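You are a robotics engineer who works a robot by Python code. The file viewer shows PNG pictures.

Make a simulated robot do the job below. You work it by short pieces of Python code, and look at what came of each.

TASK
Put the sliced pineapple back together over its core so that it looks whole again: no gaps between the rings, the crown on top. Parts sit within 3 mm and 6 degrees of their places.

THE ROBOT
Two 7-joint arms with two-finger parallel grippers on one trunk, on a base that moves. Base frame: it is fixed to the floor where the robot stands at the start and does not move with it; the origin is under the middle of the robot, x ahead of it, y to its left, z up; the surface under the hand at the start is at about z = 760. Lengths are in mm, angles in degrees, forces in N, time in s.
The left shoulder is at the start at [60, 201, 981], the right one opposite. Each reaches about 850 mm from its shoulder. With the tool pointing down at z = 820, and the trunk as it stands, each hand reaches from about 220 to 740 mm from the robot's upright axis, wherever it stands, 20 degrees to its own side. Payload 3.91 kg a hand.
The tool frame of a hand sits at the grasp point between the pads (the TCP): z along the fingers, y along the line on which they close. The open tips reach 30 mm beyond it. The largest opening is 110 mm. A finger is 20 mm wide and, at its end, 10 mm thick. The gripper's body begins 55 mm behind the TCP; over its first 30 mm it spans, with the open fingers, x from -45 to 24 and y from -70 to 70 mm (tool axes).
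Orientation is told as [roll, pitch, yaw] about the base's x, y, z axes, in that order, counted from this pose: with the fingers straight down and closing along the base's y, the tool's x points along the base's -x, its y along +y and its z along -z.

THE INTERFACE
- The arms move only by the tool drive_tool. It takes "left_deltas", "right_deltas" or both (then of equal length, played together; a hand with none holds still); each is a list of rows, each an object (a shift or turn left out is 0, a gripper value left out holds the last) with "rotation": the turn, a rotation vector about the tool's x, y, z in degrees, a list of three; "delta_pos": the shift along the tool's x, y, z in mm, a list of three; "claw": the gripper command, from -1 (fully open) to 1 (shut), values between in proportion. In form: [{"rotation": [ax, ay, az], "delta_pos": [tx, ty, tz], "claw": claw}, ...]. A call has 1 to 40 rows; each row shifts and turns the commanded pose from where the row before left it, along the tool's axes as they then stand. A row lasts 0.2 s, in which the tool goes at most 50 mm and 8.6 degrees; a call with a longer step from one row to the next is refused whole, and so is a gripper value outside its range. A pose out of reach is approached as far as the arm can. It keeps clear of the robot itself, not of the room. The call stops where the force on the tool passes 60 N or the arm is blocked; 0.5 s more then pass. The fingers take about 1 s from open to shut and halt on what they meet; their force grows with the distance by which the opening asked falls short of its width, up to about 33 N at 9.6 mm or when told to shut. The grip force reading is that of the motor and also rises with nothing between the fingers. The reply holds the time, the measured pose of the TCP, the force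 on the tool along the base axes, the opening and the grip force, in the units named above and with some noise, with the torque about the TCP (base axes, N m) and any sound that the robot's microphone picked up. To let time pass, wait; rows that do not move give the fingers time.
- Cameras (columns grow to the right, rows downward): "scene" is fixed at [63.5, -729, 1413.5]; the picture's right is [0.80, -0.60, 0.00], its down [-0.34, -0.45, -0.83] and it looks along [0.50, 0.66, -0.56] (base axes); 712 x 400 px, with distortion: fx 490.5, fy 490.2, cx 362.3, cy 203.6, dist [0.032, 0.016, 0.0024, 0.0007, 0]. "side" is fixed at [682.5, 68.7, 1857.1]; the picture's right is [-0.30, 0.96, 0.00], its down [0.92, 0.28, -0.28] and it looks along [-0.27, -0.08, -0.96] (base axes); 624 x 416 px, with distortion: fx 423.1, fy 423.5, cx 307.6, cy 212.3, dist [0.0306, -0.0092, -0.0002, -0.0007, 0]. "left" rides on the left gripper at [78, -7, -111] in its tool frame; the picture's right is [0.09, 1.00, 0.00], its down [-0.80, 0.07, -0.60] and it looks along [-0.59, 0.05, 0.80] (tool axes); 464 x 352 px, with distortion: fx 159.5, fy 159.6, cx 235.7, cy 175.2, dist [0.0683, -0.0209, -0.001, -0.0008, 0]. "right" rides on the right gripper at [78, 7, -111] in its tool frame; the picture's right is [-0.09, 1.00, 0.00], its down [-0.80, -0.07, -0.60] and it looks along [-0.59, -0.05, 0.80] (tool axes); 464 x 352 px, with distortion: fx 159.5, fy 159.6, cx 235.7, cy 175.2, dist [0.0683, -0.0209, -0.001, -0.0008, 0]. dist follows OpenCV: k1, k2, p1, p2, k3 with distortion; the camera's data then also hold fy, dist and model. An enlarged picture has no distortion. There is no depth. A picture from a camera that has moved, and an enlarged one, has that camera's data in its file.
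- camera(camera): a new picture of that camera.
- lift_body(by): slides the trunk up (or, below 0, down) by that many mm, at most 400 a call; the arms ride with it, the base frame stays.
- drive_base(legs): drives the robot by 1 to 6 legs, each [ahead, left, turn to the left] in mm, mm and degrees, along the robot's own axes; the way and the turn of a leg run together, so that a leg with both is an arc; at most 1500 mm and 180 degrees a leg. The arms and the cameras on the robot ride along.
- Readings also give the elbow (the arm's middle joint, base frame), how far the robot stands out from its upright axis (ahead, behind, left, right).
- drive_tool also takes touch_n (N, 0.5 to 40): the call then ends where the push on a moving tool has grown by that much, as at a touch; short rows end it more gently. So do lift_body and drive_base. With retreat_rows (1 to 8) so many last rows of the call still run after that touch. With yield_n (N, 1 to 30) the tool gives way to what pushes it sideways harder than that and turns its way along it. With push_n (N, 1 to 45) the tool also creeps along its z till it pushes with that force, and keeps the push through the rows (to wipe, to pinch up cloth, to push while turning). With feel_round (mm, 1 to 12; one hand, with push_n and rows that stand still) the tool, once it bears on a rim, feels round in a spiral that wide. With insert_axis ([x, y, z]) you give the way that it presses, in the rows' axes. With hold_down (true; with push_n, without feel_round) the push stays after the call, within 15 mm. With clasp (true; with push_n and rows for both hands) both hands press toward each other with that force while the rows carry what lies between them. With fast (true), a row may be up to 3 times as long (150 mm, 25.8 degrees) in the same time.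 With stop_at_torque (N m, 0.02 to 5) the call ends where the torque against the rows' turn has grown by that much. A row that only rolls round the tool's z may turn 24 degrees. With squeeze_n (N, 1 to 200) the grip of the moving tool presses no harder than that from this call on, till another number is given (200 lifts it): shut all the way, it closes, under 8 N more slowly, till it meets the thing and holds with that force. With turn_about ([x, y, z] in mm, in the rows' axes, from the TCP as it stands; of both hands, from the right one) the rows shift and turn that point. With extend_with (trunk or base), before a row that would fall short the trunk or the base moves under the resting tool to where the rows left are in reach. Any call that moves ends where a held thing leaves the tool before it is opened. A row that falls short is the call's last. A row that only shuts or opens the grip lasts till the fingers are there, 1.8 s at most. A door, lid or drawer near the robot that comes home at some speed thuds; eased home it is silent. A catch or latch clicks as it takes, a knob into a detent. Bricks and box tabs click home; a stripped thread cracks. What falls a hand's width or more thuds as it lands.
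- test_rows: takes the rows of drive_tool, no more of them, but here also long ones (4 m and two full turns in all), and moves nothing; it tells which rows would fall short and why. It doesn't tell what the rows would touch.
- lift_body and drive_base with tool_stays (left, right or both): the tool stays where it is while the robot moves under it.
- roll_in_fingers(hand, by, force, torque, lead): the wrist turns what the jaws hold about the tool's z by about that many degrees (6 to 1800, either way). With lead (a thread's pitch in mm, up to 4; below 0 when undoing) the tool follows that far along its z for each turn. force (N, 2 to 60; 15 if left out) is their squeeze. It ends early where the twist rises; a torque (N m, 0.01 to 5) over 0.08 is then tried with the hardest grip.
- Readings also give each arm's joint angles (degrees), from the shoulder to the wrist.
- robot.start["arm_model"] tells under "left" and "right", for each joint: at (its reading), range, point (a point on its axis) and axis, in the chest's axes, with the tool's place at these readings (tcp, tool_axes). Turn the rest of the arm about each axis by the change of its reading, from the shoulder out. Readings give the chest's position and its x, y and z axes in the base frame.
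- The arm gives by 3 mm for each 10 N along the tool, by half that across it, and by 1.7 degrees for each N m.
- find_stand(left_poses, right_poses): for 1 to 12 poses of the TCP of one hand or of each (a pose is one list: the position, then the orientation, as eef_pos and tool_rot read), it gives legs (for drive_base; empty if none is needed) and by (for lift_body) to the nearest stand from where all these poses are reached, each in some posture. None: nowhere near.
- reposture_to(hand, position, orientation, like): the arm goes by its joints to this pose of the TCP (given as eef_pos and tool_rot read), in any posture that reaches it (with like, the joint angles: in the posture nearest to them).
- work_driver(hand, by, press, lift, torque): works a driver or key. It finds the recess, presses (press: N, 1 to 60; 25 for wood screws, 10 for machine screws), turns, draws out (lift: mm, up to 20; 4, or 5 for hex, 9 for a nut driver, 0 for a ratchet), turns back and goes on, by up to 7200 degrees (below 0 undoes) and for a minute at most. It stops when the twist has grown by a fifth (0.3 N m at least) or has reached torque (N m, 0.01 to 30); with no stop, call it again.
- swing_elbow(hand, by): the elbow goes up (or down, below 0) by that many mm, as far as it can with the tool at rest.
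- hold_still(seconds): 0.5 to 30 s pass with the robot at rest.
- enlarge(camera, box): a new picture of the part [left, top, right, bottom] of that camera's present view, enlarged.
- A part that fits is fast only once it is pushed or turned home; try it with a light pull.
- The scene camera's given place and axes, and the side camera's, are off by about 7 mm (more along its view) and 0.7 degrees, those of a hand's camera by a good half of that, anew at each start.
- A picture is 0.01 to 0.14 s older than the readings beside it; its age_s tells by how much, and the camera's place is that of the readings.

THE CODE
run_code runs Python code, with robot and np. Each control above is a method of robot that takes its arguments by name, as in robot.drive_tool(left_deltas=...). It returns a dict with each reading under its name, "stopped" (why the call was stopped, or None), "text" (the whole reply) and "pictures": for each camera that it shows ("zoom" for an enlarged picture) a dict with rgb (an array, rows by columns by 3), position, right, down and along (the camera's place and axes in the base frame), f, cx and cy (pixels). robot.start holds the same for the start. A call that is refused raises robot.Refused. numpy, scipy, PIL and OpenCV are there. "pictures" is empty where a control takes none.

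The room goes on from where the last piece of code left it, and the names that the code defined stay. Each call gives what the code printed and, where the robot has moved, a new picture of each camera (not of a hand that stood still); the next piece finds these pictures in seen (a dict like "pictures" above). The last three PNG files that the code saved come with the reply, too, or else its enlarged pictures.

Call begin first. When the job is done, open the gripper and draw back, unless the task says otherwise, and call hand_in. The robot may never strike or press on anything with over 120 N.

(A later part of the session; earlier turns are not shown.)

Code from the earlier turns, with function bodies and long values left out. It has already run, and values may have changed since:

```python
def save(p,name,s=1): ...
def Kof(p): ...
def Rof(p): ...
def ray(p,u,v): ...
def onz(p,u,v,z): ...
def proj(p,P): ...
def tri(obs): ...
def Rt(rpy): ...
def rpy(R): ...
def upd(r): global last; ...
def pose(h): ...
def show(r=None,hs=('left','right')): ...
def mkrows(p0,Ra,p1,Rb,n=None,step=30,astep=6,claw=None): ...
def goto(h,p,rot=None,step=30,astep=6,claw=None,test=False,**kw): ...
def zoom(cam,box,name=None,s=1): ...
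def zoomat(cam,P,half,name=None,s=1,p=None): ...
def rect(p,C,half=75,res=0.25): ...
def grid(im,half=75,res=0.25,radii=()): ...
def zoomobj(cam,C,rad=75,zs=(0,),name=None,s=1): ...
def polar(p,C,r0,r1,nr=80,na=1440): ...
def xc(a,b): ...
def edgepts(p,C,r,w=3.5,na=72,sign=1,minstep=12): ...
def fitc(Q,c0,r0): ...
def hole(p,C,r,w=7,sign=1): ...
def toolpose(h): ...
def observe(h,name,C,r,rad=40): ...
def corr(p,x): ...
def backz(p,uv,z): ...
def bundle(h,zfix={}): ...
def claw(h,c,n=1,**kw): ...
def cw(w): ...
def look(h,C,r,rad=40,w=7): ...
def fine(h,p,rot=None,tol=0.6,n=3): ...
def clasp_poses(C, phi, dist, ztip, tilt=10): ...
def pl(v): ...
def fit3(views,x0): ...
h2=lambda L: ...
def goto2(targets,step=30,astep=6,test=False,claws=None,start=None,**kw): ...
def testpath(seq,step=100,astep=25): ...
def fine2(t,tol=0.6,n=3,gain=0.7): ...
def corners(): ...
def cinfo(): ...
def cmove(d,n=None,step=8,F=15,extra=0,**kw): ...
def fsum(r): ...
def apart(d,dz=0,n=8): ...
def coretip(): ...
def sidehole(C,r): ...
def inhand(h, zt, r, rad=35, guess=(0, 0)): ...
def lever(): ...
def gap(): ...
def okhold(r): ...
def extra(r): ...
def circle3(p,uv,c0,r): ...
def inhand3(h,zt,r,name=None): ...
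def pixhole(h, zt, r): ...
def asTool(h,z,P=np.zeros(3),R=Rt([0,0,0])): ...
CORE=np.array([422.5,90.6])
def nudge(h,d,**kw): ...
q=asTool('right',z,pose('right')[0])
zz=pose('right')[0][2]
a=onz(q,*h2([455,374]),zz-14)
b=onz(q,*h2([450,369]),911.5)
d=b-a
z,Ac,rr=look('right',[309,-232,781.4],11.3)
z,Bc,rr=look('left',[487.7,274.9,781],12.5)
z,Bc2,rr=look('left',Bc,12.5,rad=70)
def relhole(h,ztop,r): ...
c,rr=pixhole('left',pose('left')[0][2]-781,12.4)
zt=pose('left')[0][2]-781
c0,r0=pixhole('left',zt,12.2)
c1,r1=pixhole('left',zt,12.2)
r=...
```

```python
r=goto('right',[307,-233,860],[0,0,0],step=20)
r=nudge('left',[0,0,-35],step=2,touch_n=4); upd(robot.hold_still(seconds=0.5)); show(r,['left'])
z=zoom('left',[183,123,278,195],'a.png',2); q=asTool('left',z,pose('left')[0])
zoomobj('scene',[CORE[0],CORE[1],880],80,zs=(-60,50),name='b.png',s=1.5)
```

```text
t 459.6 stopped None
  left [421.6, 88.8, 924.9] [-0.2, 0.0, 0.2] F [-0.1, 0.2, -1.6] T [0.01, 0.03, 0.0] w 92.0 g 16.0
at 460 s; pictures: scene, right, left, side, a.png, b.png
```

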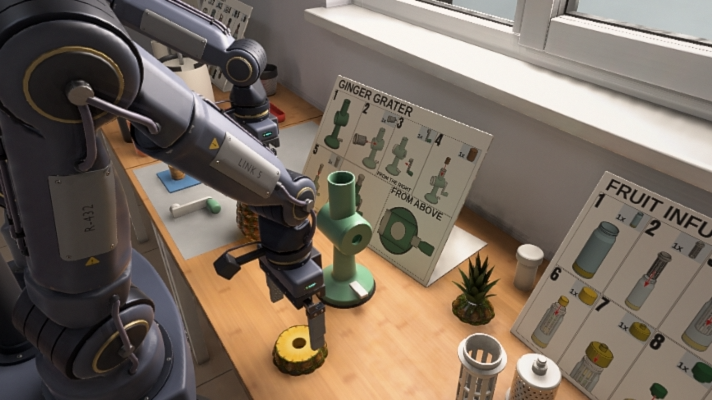

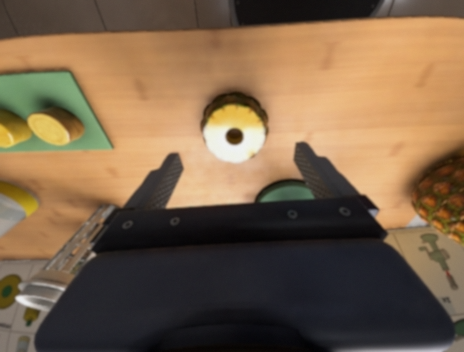

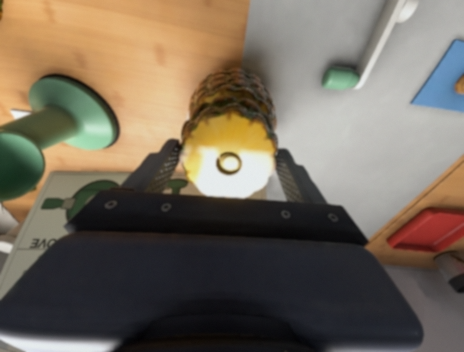

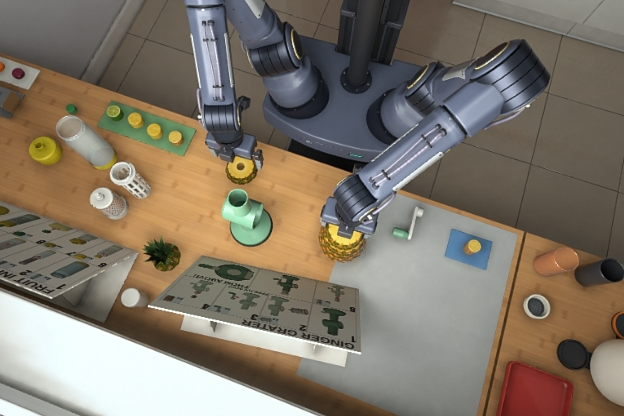

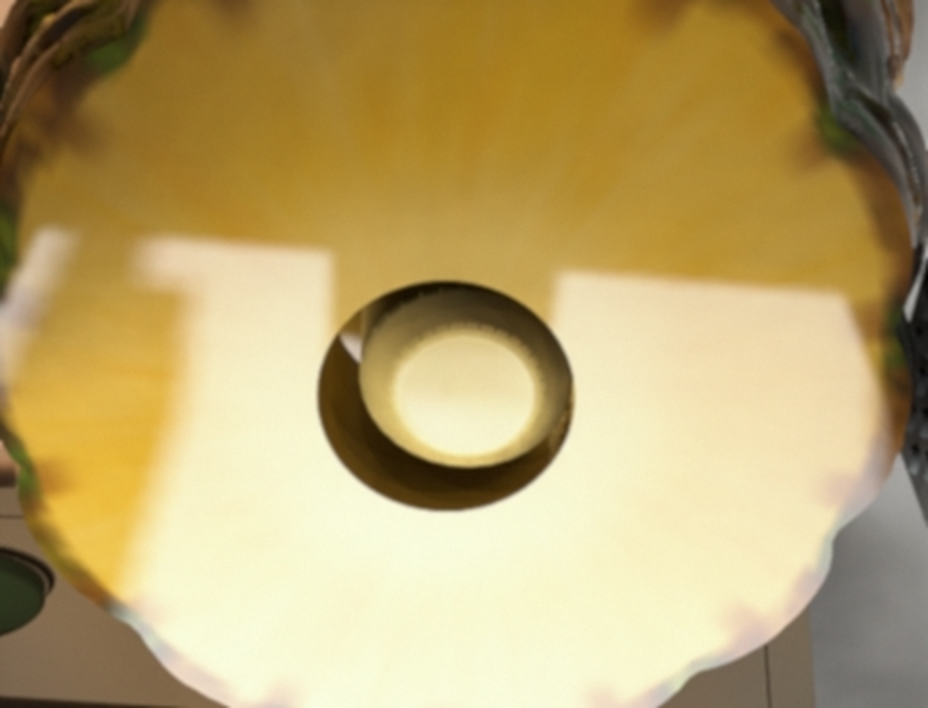

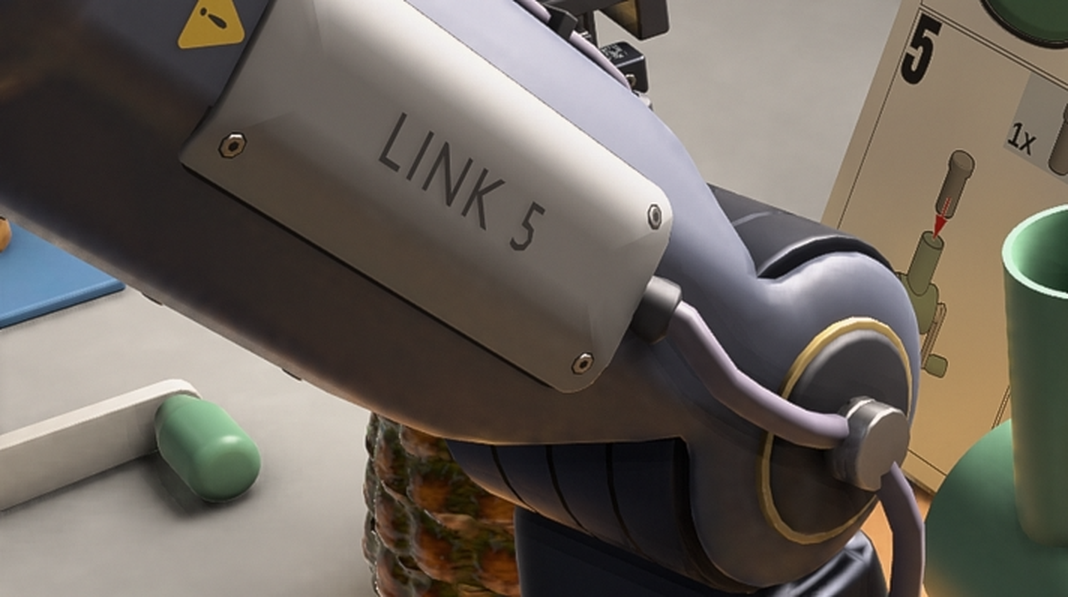

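```python
zz=pose('left')[0][2]
a=onz(q,*h2([446,395]),zz-12); b=onz(q,*h2([465,394]),911.5); print(a,b)
d=b-a
r=nudge('left',[d[0],d[1],0])
r=nudge('left',[0,0,-24],step=2,touch_n=4); show(r,['left'])
if not r['stopped']:
    r=nudge('left',[0,0,-18],step=1,touch_n=4); show(r,['left'])
upd(robot.hold_still(seconds=0.5)); show(None,['left'])
z=zoom('left',[150,50,310,200],'a.png',2)
zoomobj('right',[CORE[0],CORE[1],830],70,zs=(-70,70),name='b.png',s=2)
```

```text
[421.5  89.7 913. ] [422.2  91.4 911.5]
t 463.5 stopped None
  left [422.5, 91.6, 900.9] [-0.3, 0.0, 0.2] F [-0.6, -1.1, -0.3] T [-0.05, 0.02, 0.0] w 91.7 g 15.3
t 466.8 stopped stopped in row 14 (left hand): the force on the tool changed by as much as was asked; the commanded pose now lies on the row's line, as far along as the tool got
  left [421.3, 91.3, 888.0] [-0.1, 0.0, 0.1] F [0.7, -0.7, -0.5] T [0.03, 0.03, -0.02] w 91.7 g 15.8
t 467.4 stopped None
  left [421.3, 91.3, 888.2] [-0.1, 0.0, 0.1] F [0.0, -1.5, -0.6] T [0.07, 0.01, -0.02] w 91.7 g 15.4
at 467 s; pictures: scene, left, side, a.png, b.png
```

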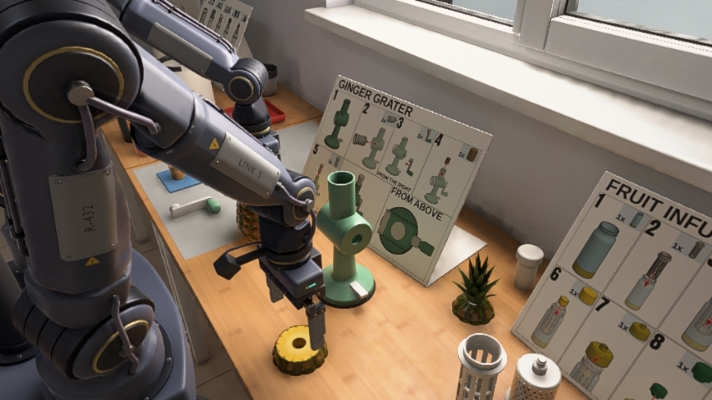

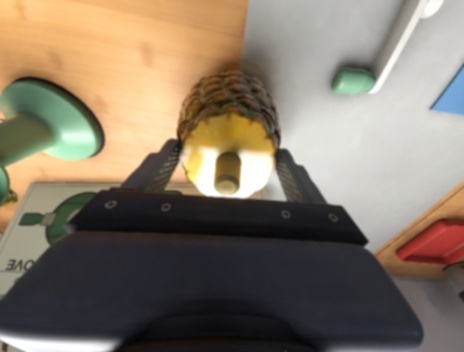

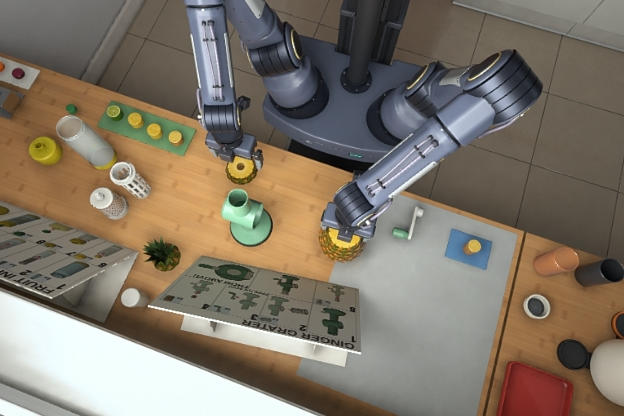

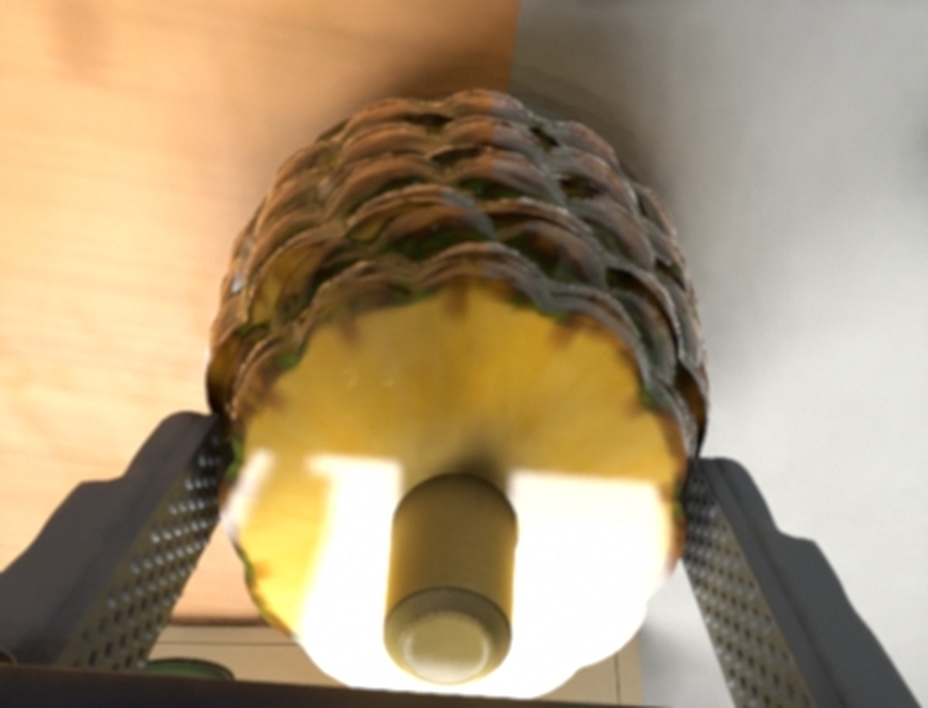

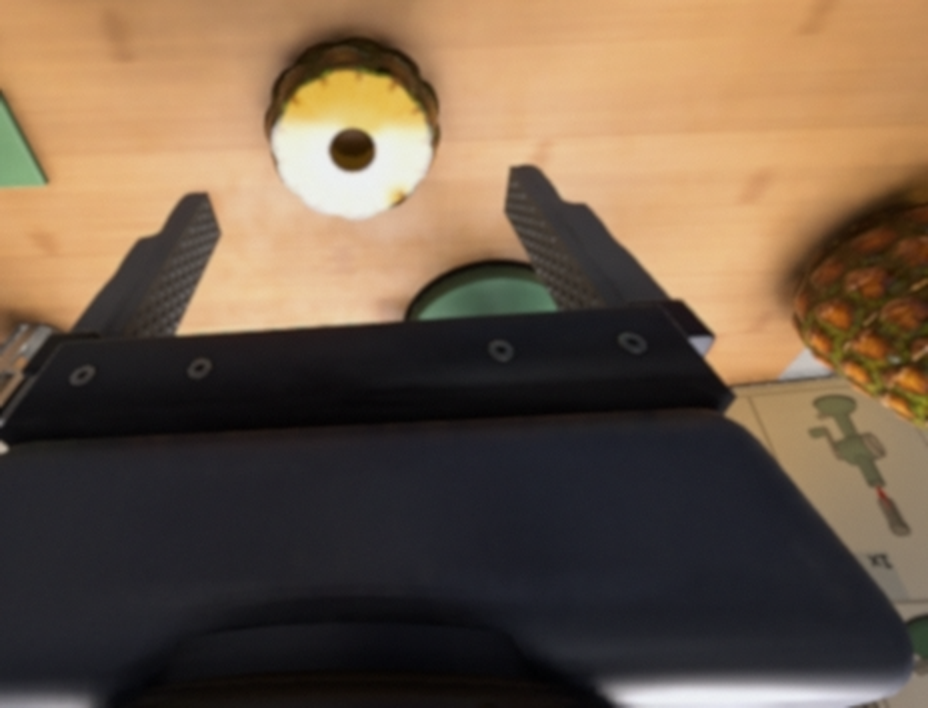

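```python
r=claw('left',-1); upd(robot.hold_still(seconds=0.5)); show(None,['left'])
r=nudge('left',[0,0,20],step=4); r=nudge('left',[0,0,60],step=15); r=goto('left',[400,350,1020],[0,0,0])
r=goto('right',[Ac[0],Ac[1],830],[0,0,0],step=15); toolpose('right')
c,rr=pixhole('right',pose('right')[0][2]-781.4,11.3); print('rel',c,rr)
r=nudge('right',[c[0],c[1],0]); 
r=nudge('right',[0,0,793-pose('right')[0][2]],step=3,touch_n=4); show(r,['right'])
r=claw('right',1,squeeze_n=16); r=upd(robot.hold_still(seconds=0.6)); show(r,['right'])
zt=pose('right')[0][2]-781.4; c0,r0=pixhole('right',zt,11.1); print(zt,c0,r0)
r=nudge('right',[0,0,15],step=4); r=upd(robot.hold_still(seconds=1.5)); show(r,['right']); c1,r1=pixhole('right',zt,11.1); print(c1,r1)
z=zoom('right',[150,70,330,210],'a.png',2)
zoomobj('scene',[308,-233,790],80,zs=(-25,40),name='b.png',s=1.5)
zoomobj('scene',[CORE[0],CORE[1],840],80,zs=(-70,70),name='c.png',s=1.5)
```

```text
t 468.7 stopped None
  left [422.6, 90.9, 890.0] [-0.1, 0.2, 0.2] F [-0.2, -0.4, 0.4] T [0.0, 0.03, -0.03] w 109.6 g 0.1
rel [ -0.3   0.8 -49.2] 11.233030053230818
t 479.4 stopped None
  right [307.5, -232.2, 795.7] [-0.1, -0.2, 0.1] F [-0.8, 0.9, 0.3] T [0.03, 0.0, 0.01] w 109.9 g 0.0
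t 482.1 stopped None
  right [308.1, -232.8, 795.7] [0.0, 0.0, 0.0] F [-0.3, -0.3, 1.3] T [-0.07, -0.07, 0.03] w 79.0 g 14.0
14.300000000000068 [ -0.2   0.7 -14.3] 10.842611007095387
t 484.8 stopped None
  right [306.8, -231.8, 809.6] [0.1, 0.0, 0.0] F [-0.5, -0.6, -0.6] T [-0.01, -0.01, 0.02] w 79.0 g 15.1
[ -0.2   0.7 -14.3] 10.871673190974482
at 485 s; pictures: scene, right, left, side, a.png, b.png, c.png
```

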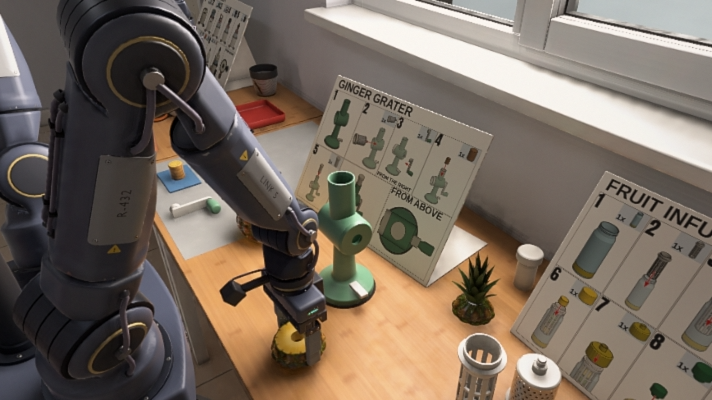

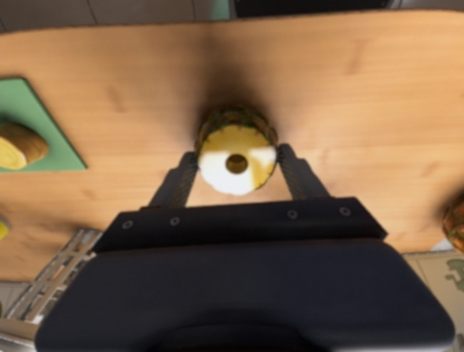

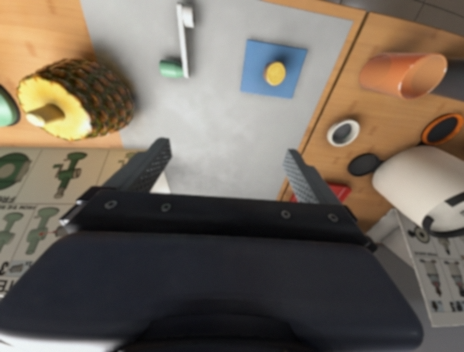

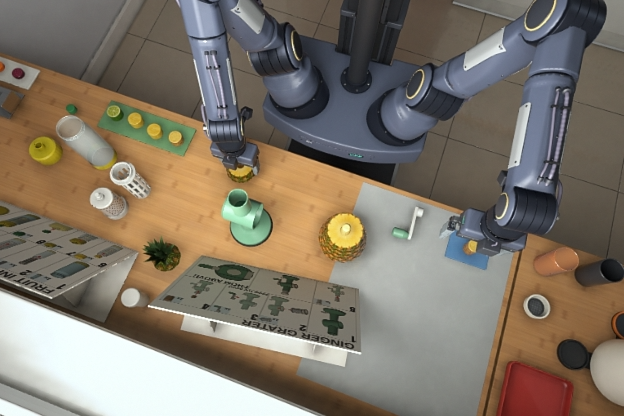

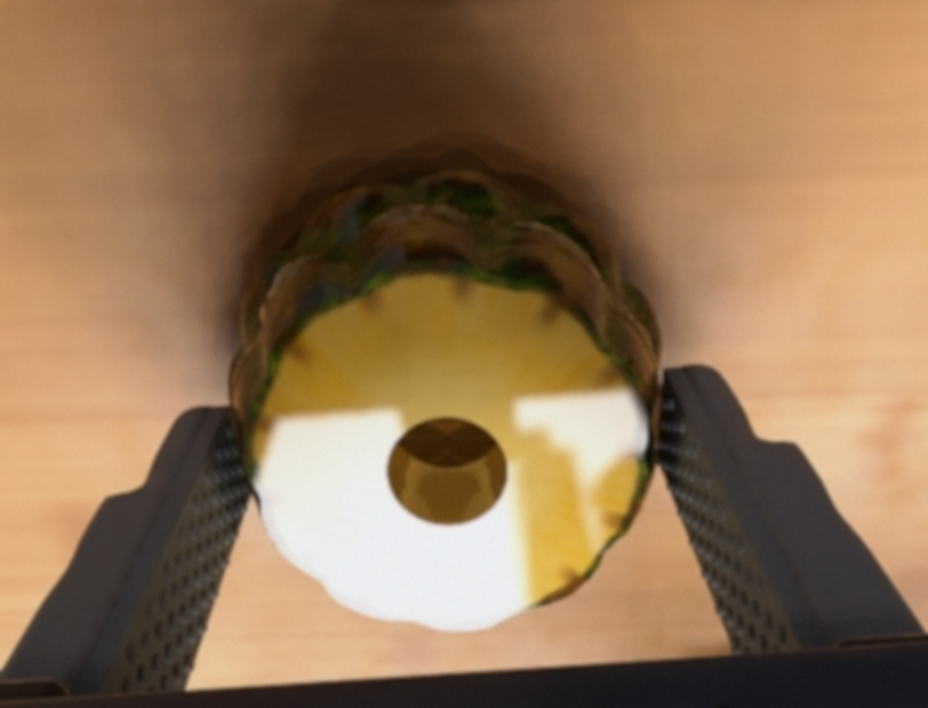

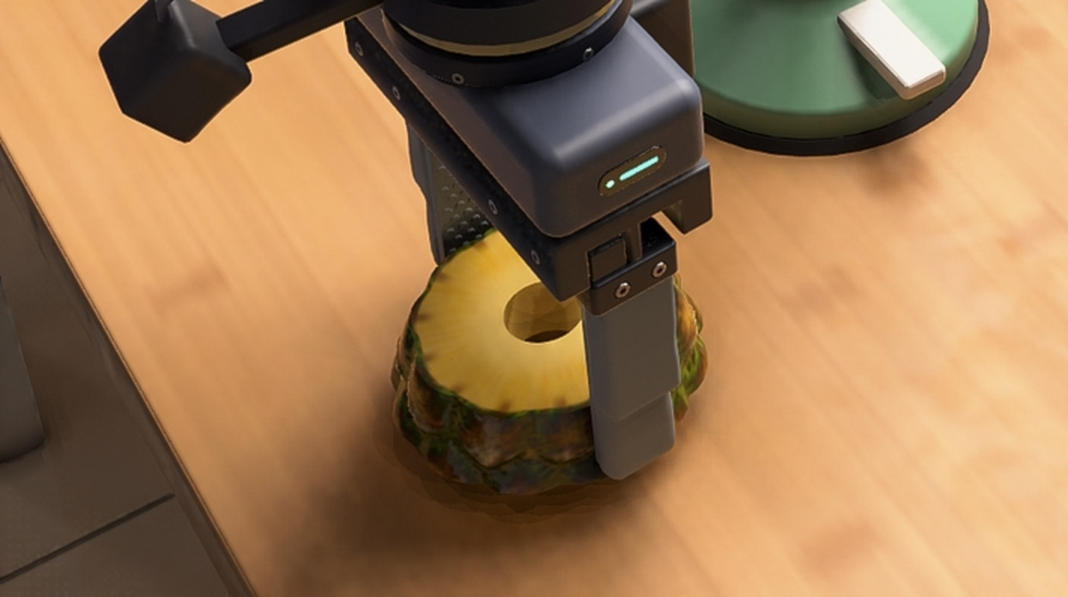

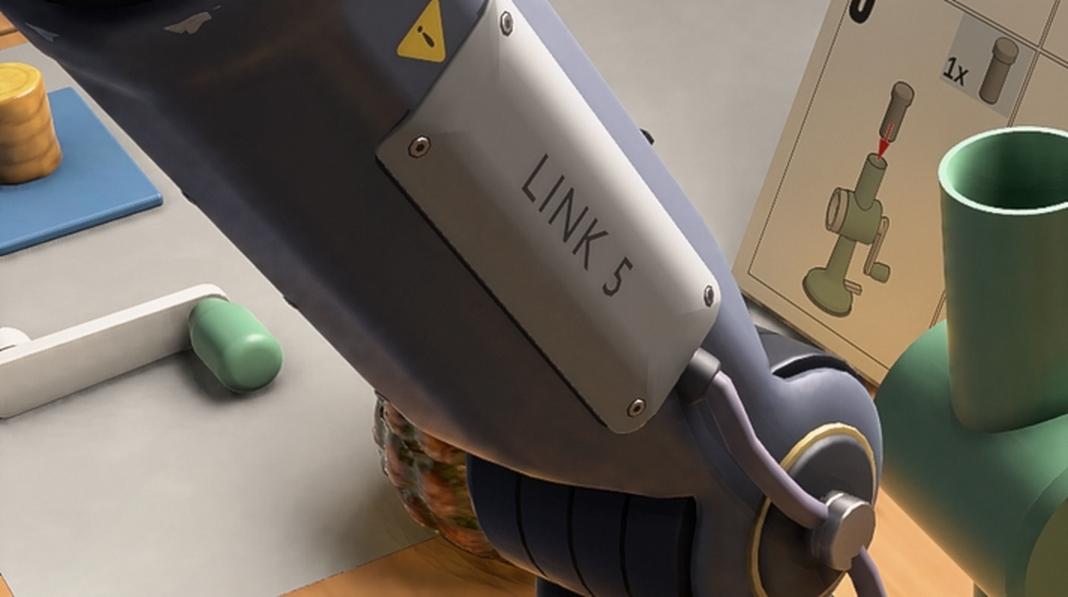

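```python
r=goto('right',[300,-20,815],[0,0,0],step=15); print(pixhole('right',zt,11.1))
r=goto('right',[300,0,960],[0,0,0],step=15)
r=goto('right',[CORE[0]+62,CORE[1],960],[0,0,0],step=12); upd(robot.hold_still(seconds=0.5)); show(None,['right']); c1,r1=pixhole('right',zt,11.1); print(c1,r1)
z=zoomobj('right',[CORE[0],CORE[1],905],24,name='a.png',s=2); q=asTool('right',z,pose('right')[0],pose('right')[1])
zoomobj('scene',[CORE[0],CORE[1],840],80,zs=(-70,70),name='c.png',s=1.5)
```

```text
(array([ -0.2,   0.6, -14.3]), np.float64(10.872068587923259))
t 495.8 stopped None
  right [482.9, 90.2, 957.7] [-0.4, -0.2, 0.1] F [0.4, -0.8, -0.8] T [-0.01, 0.01, 0.0] w 78.9 g 14.4
[ -0.3   0.7 -14.3] 10.891641698752677
at 496 s; pictures: scene, right, side, a.png, c.png
```

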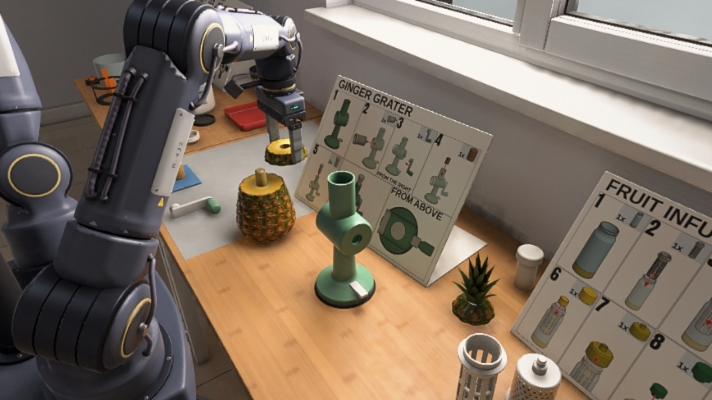

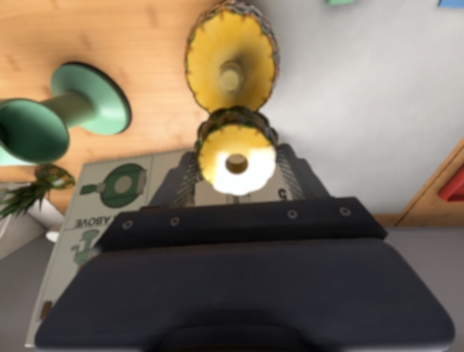

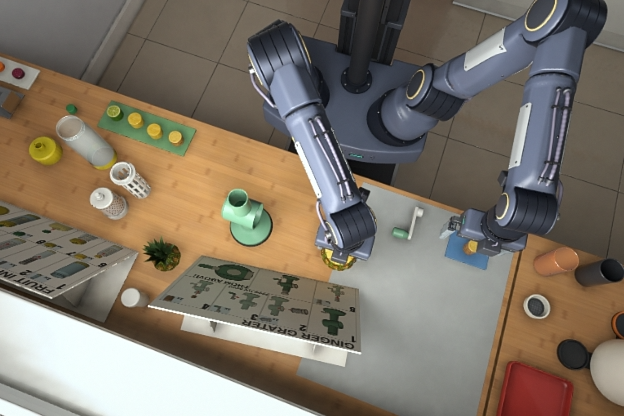

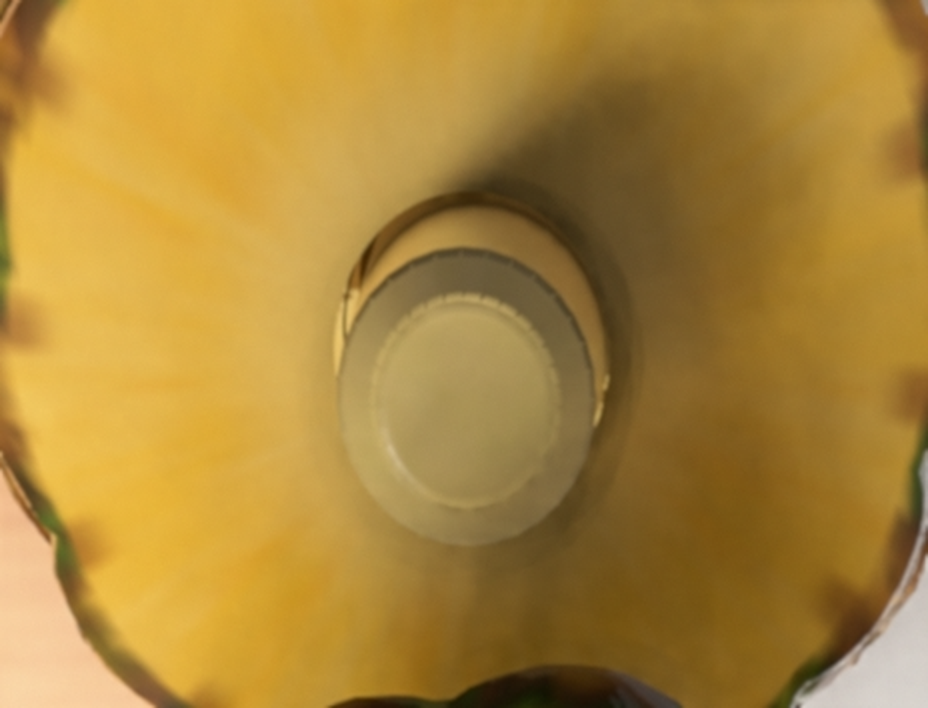

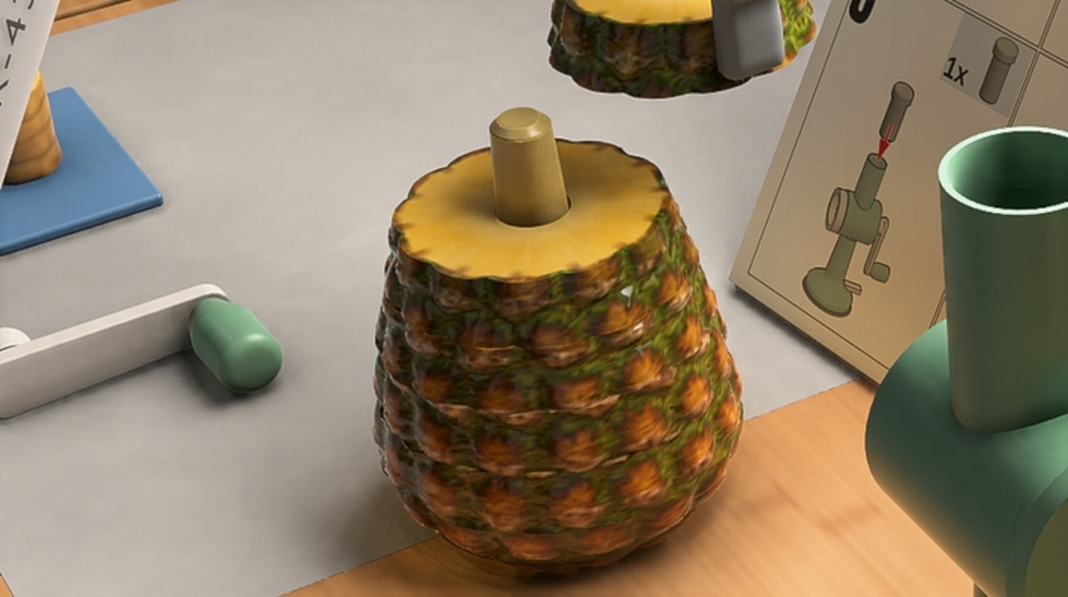

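```python
tip=onz(q,*h2([465,401]),911.5); p=pose('right')[0]; d=tip-(p+c1); print(tip,d)
r=nudge('right',[d[0],d[1],0],step=10); upd(robot.hold_still(seconds=0.5)); show(None,['right'])
r=nudge('right',[0,0,-32],step=1.5,touch_n=3.5); upd(robot.hold_still(seconds=0.5)); show(r,['right'])
z=zoom('right',[190,125,285,197],'a.png',2); q=asTool('right',z,pose('right')[0])
zoomobj('scene',[CORE[0],CORE[1],880],80,zs=(-60,50),name='b.png',s=1.5)
```

```text
[420.8  89.9 911.5] [-61.9  -1.  -31.9]
t 498.0 stopped None
  right [423.5, 89.6, 956.9] [-0.4, -0.2, 0.1] F [0.1, 0.2, -1.0] T [0.01, -0.01, 0.0] w 79.0 g 14.3
t 502.9 stopped None
  right [424.2, 89.0, 925.8] [-0.4, -0.1, 0.1] F [-1.5, 1.9, 0.0] T [0.05, 0.05, 0.0] w 78.9 g 14.4
at 503 s; pictures: scene, right, side, a.png, b.png
```

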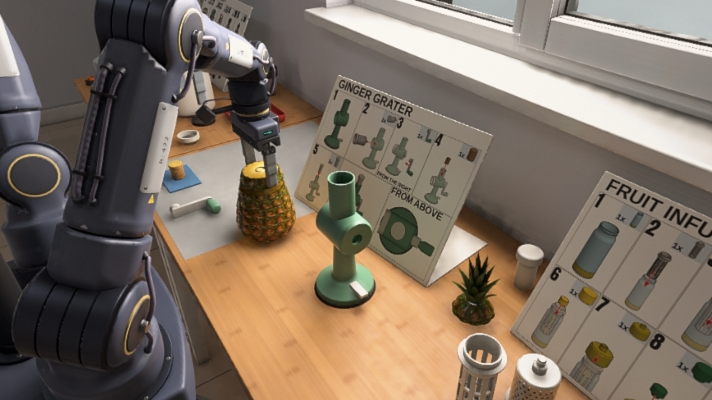

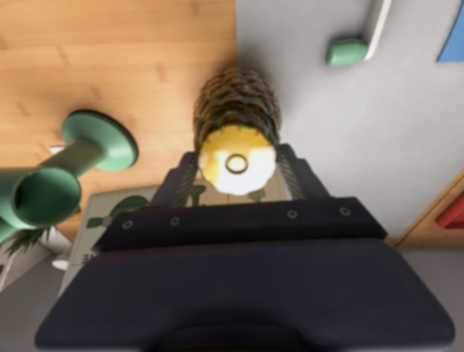

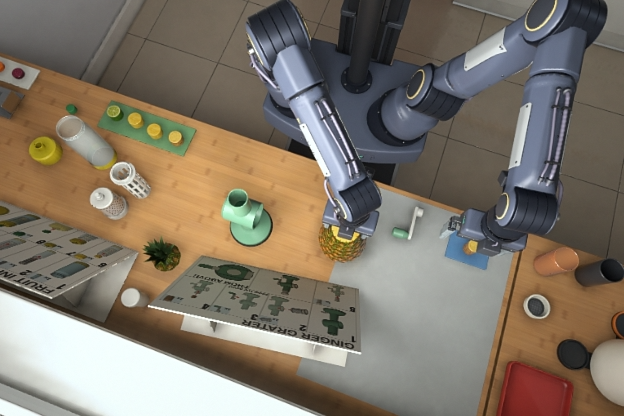

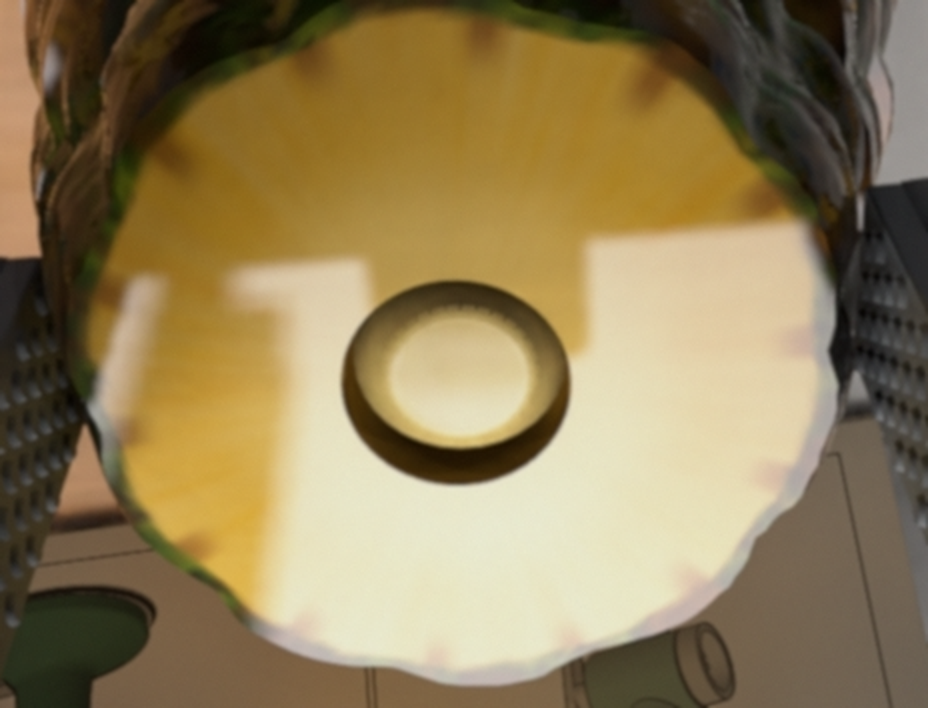

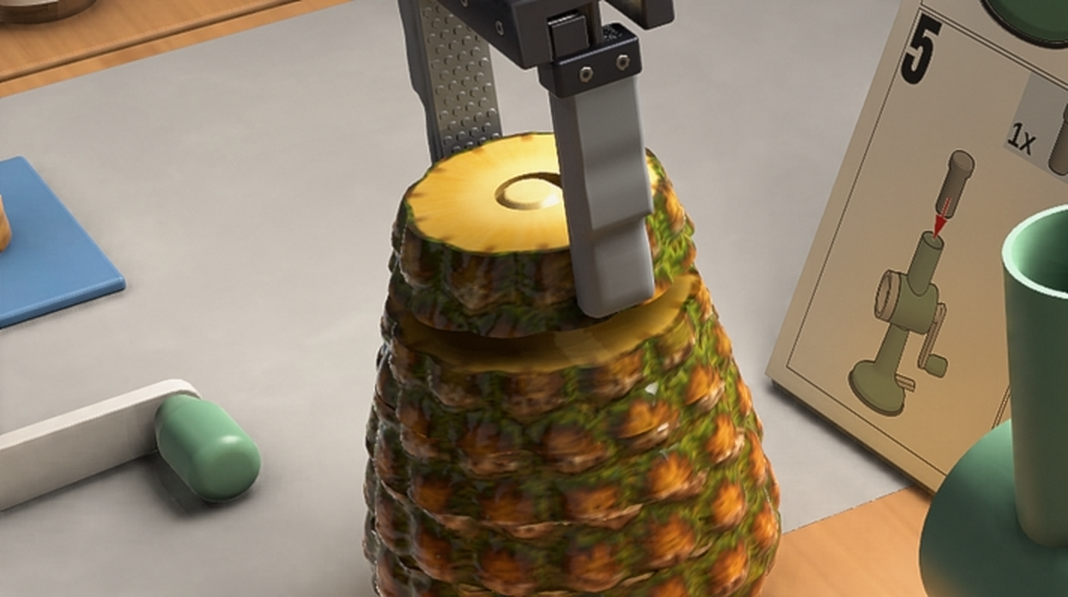

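```python
r=nudge('right',[-0.7,0.8,0])
r=nudge('right',[0,0,-19],step=1,touch_n=4.5); upd(robot.hold_still(seconds=0.5)); show(r,['right']); show(None,['right'])
zoomobj('scene',[CORE[0],CORE[1],880],80,zs=(-60,50),name='a.png',s=1.5)
if pose('right')[0][2]<917:
    r=claw('right',cw(100)); upd(robot.hold_still(seconds=0.5)); show(None,['right'])
    r=nudge('right',[0,0,20],step=4); r=nudge('right',[0,0,40],step=12)
    r=nudge('right',[62,0,0],step=20); toolpose('right')
    z=zoomobj('right',[CORE[0],CORE[1],900],42,name='b.png',s=2); TIPq=asTool('right',z,*pose('right'))
    zoomobj('scene',[CORE[0],CORE[1],840],80,zs=(-70,70),name='c.png',s=1.5)
```

```text
t 507.4 stopped stopped in row 15 (right hand): the force on the tool changed by as much as was asked; the commanded pose now lies on the row's line, as far along as the tool got
  right [423.6, 90.8, 914.5] [-0.3, -0.2, 0.0] F [-0.6, -0.5, 0.7] T [0.11, 0.04, 0.01] w 79.0 g 14.6
t 507.9 stopped None
  right [423.6, 90.9, 914.6] [-0.3, -0.2, 0.0] F [-0.2, -1.2, 0.7] T [0.07, 0.0, 0.02] w 79.0 g 14.2
t 509.2 stopped None
  right [424.4, 89.9, 912.5] [-0.4, 0.0, 0.0] F [-0.1, 0.5, 0.0] T [0.02, 0.0, 0.01] w 100.1 g 0.1
at 514 s; pictures: scene, right, side, a.png, b.png, c.png
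```

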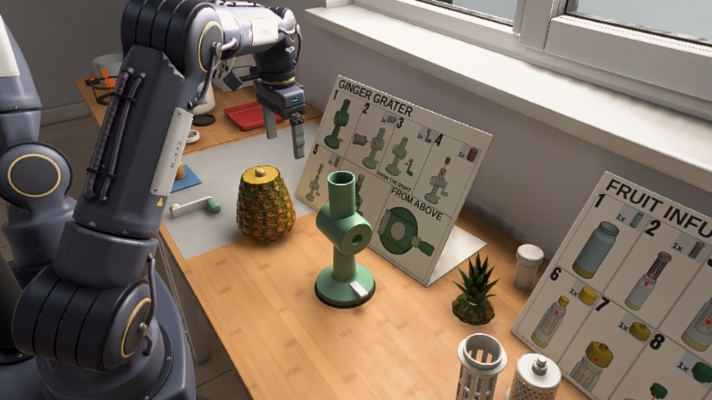

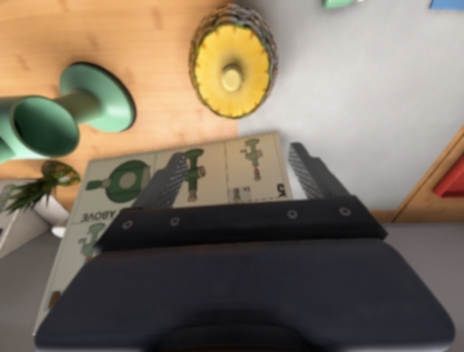

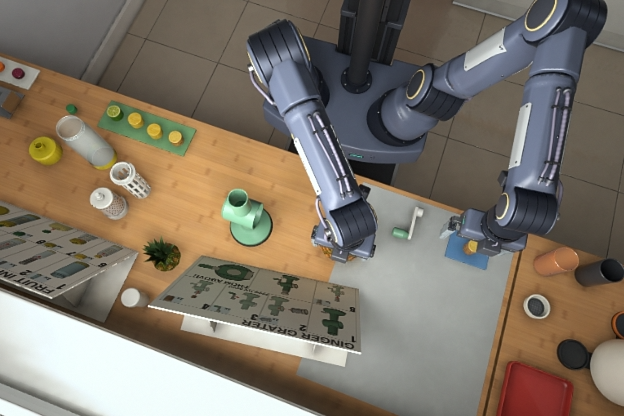

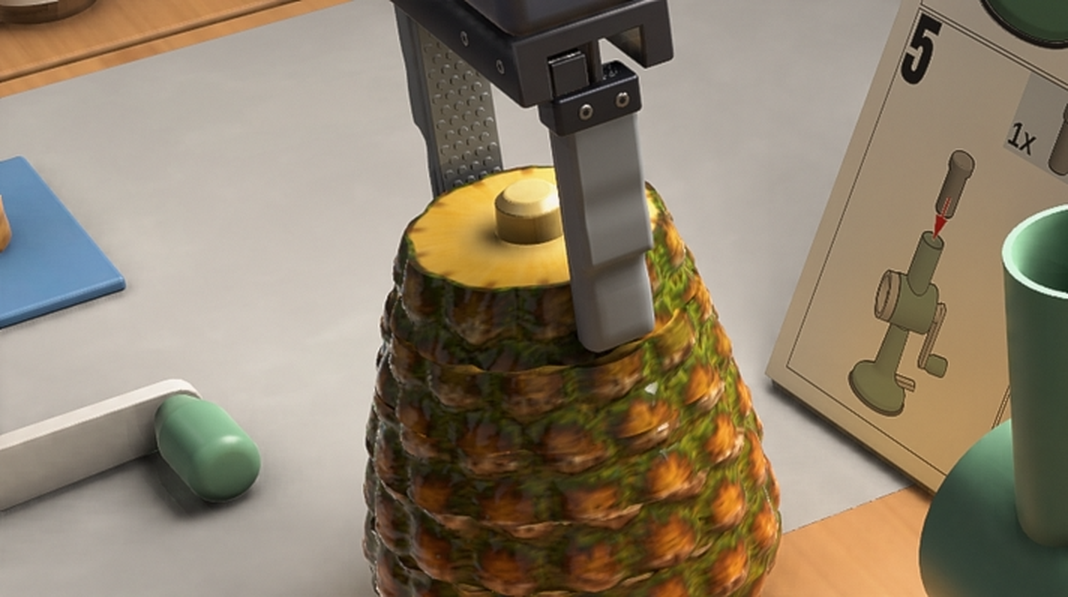

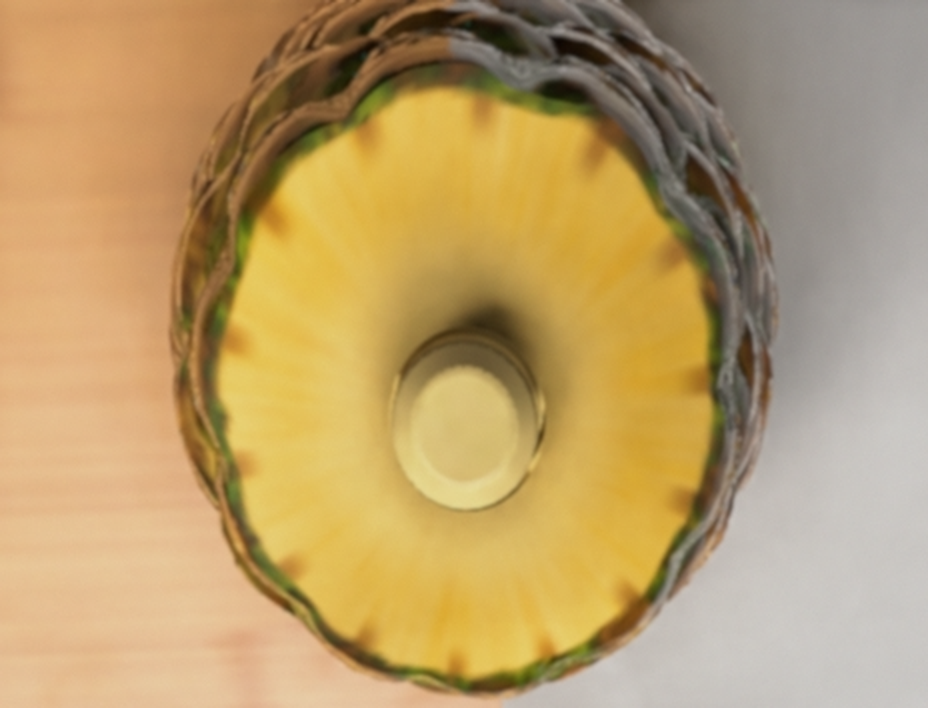

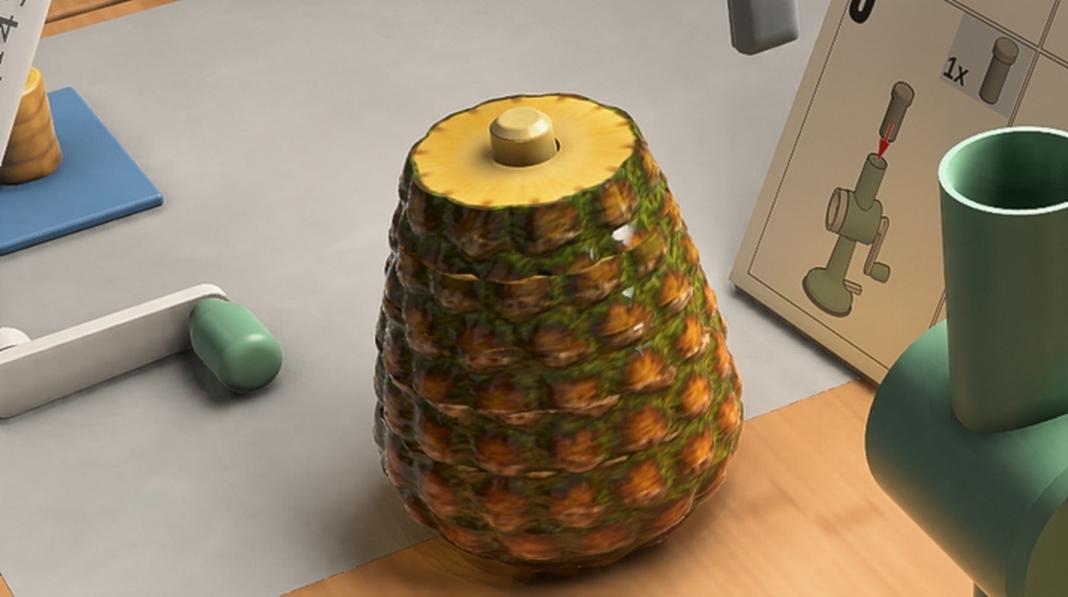

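```python
print('tip',onz(TIPq,*h2([463,425]),911.5))
r=goto('right',[330,20,1060],[0,0,0]); r=goto('right',[330,-335,1060],[0,0,0])
r=goto('right',[450,-338,900],[0,-40,0]); toolpose('right'); show(None,['right'])
z=zoomobj('right',[601,-340,760],55,zs=(0,130),name='a.png',s=2); CR2=asTool('right',z,*pose('right'))
CRs=zoomobj('scene',[600,-347,757],55,zs=(0,120),name='b.png',s=2)
CRt=zoomobj('side',[600,-347,757],55,zs=(0,120),name='c.png',s=1.5)
```

```text
tip [422.2  89.4 911.5]
t 521.5 stopped None
  right [447.3, -337.4, 900.1] [0.3, -40.0, -0.1] F [0.8, -0.1, -0.5] T [0.01, 0.0, -0.02] w 100.1 g 0.0
at 521 s; pictures: scene, right, side, a.png, b.png, c.png
```

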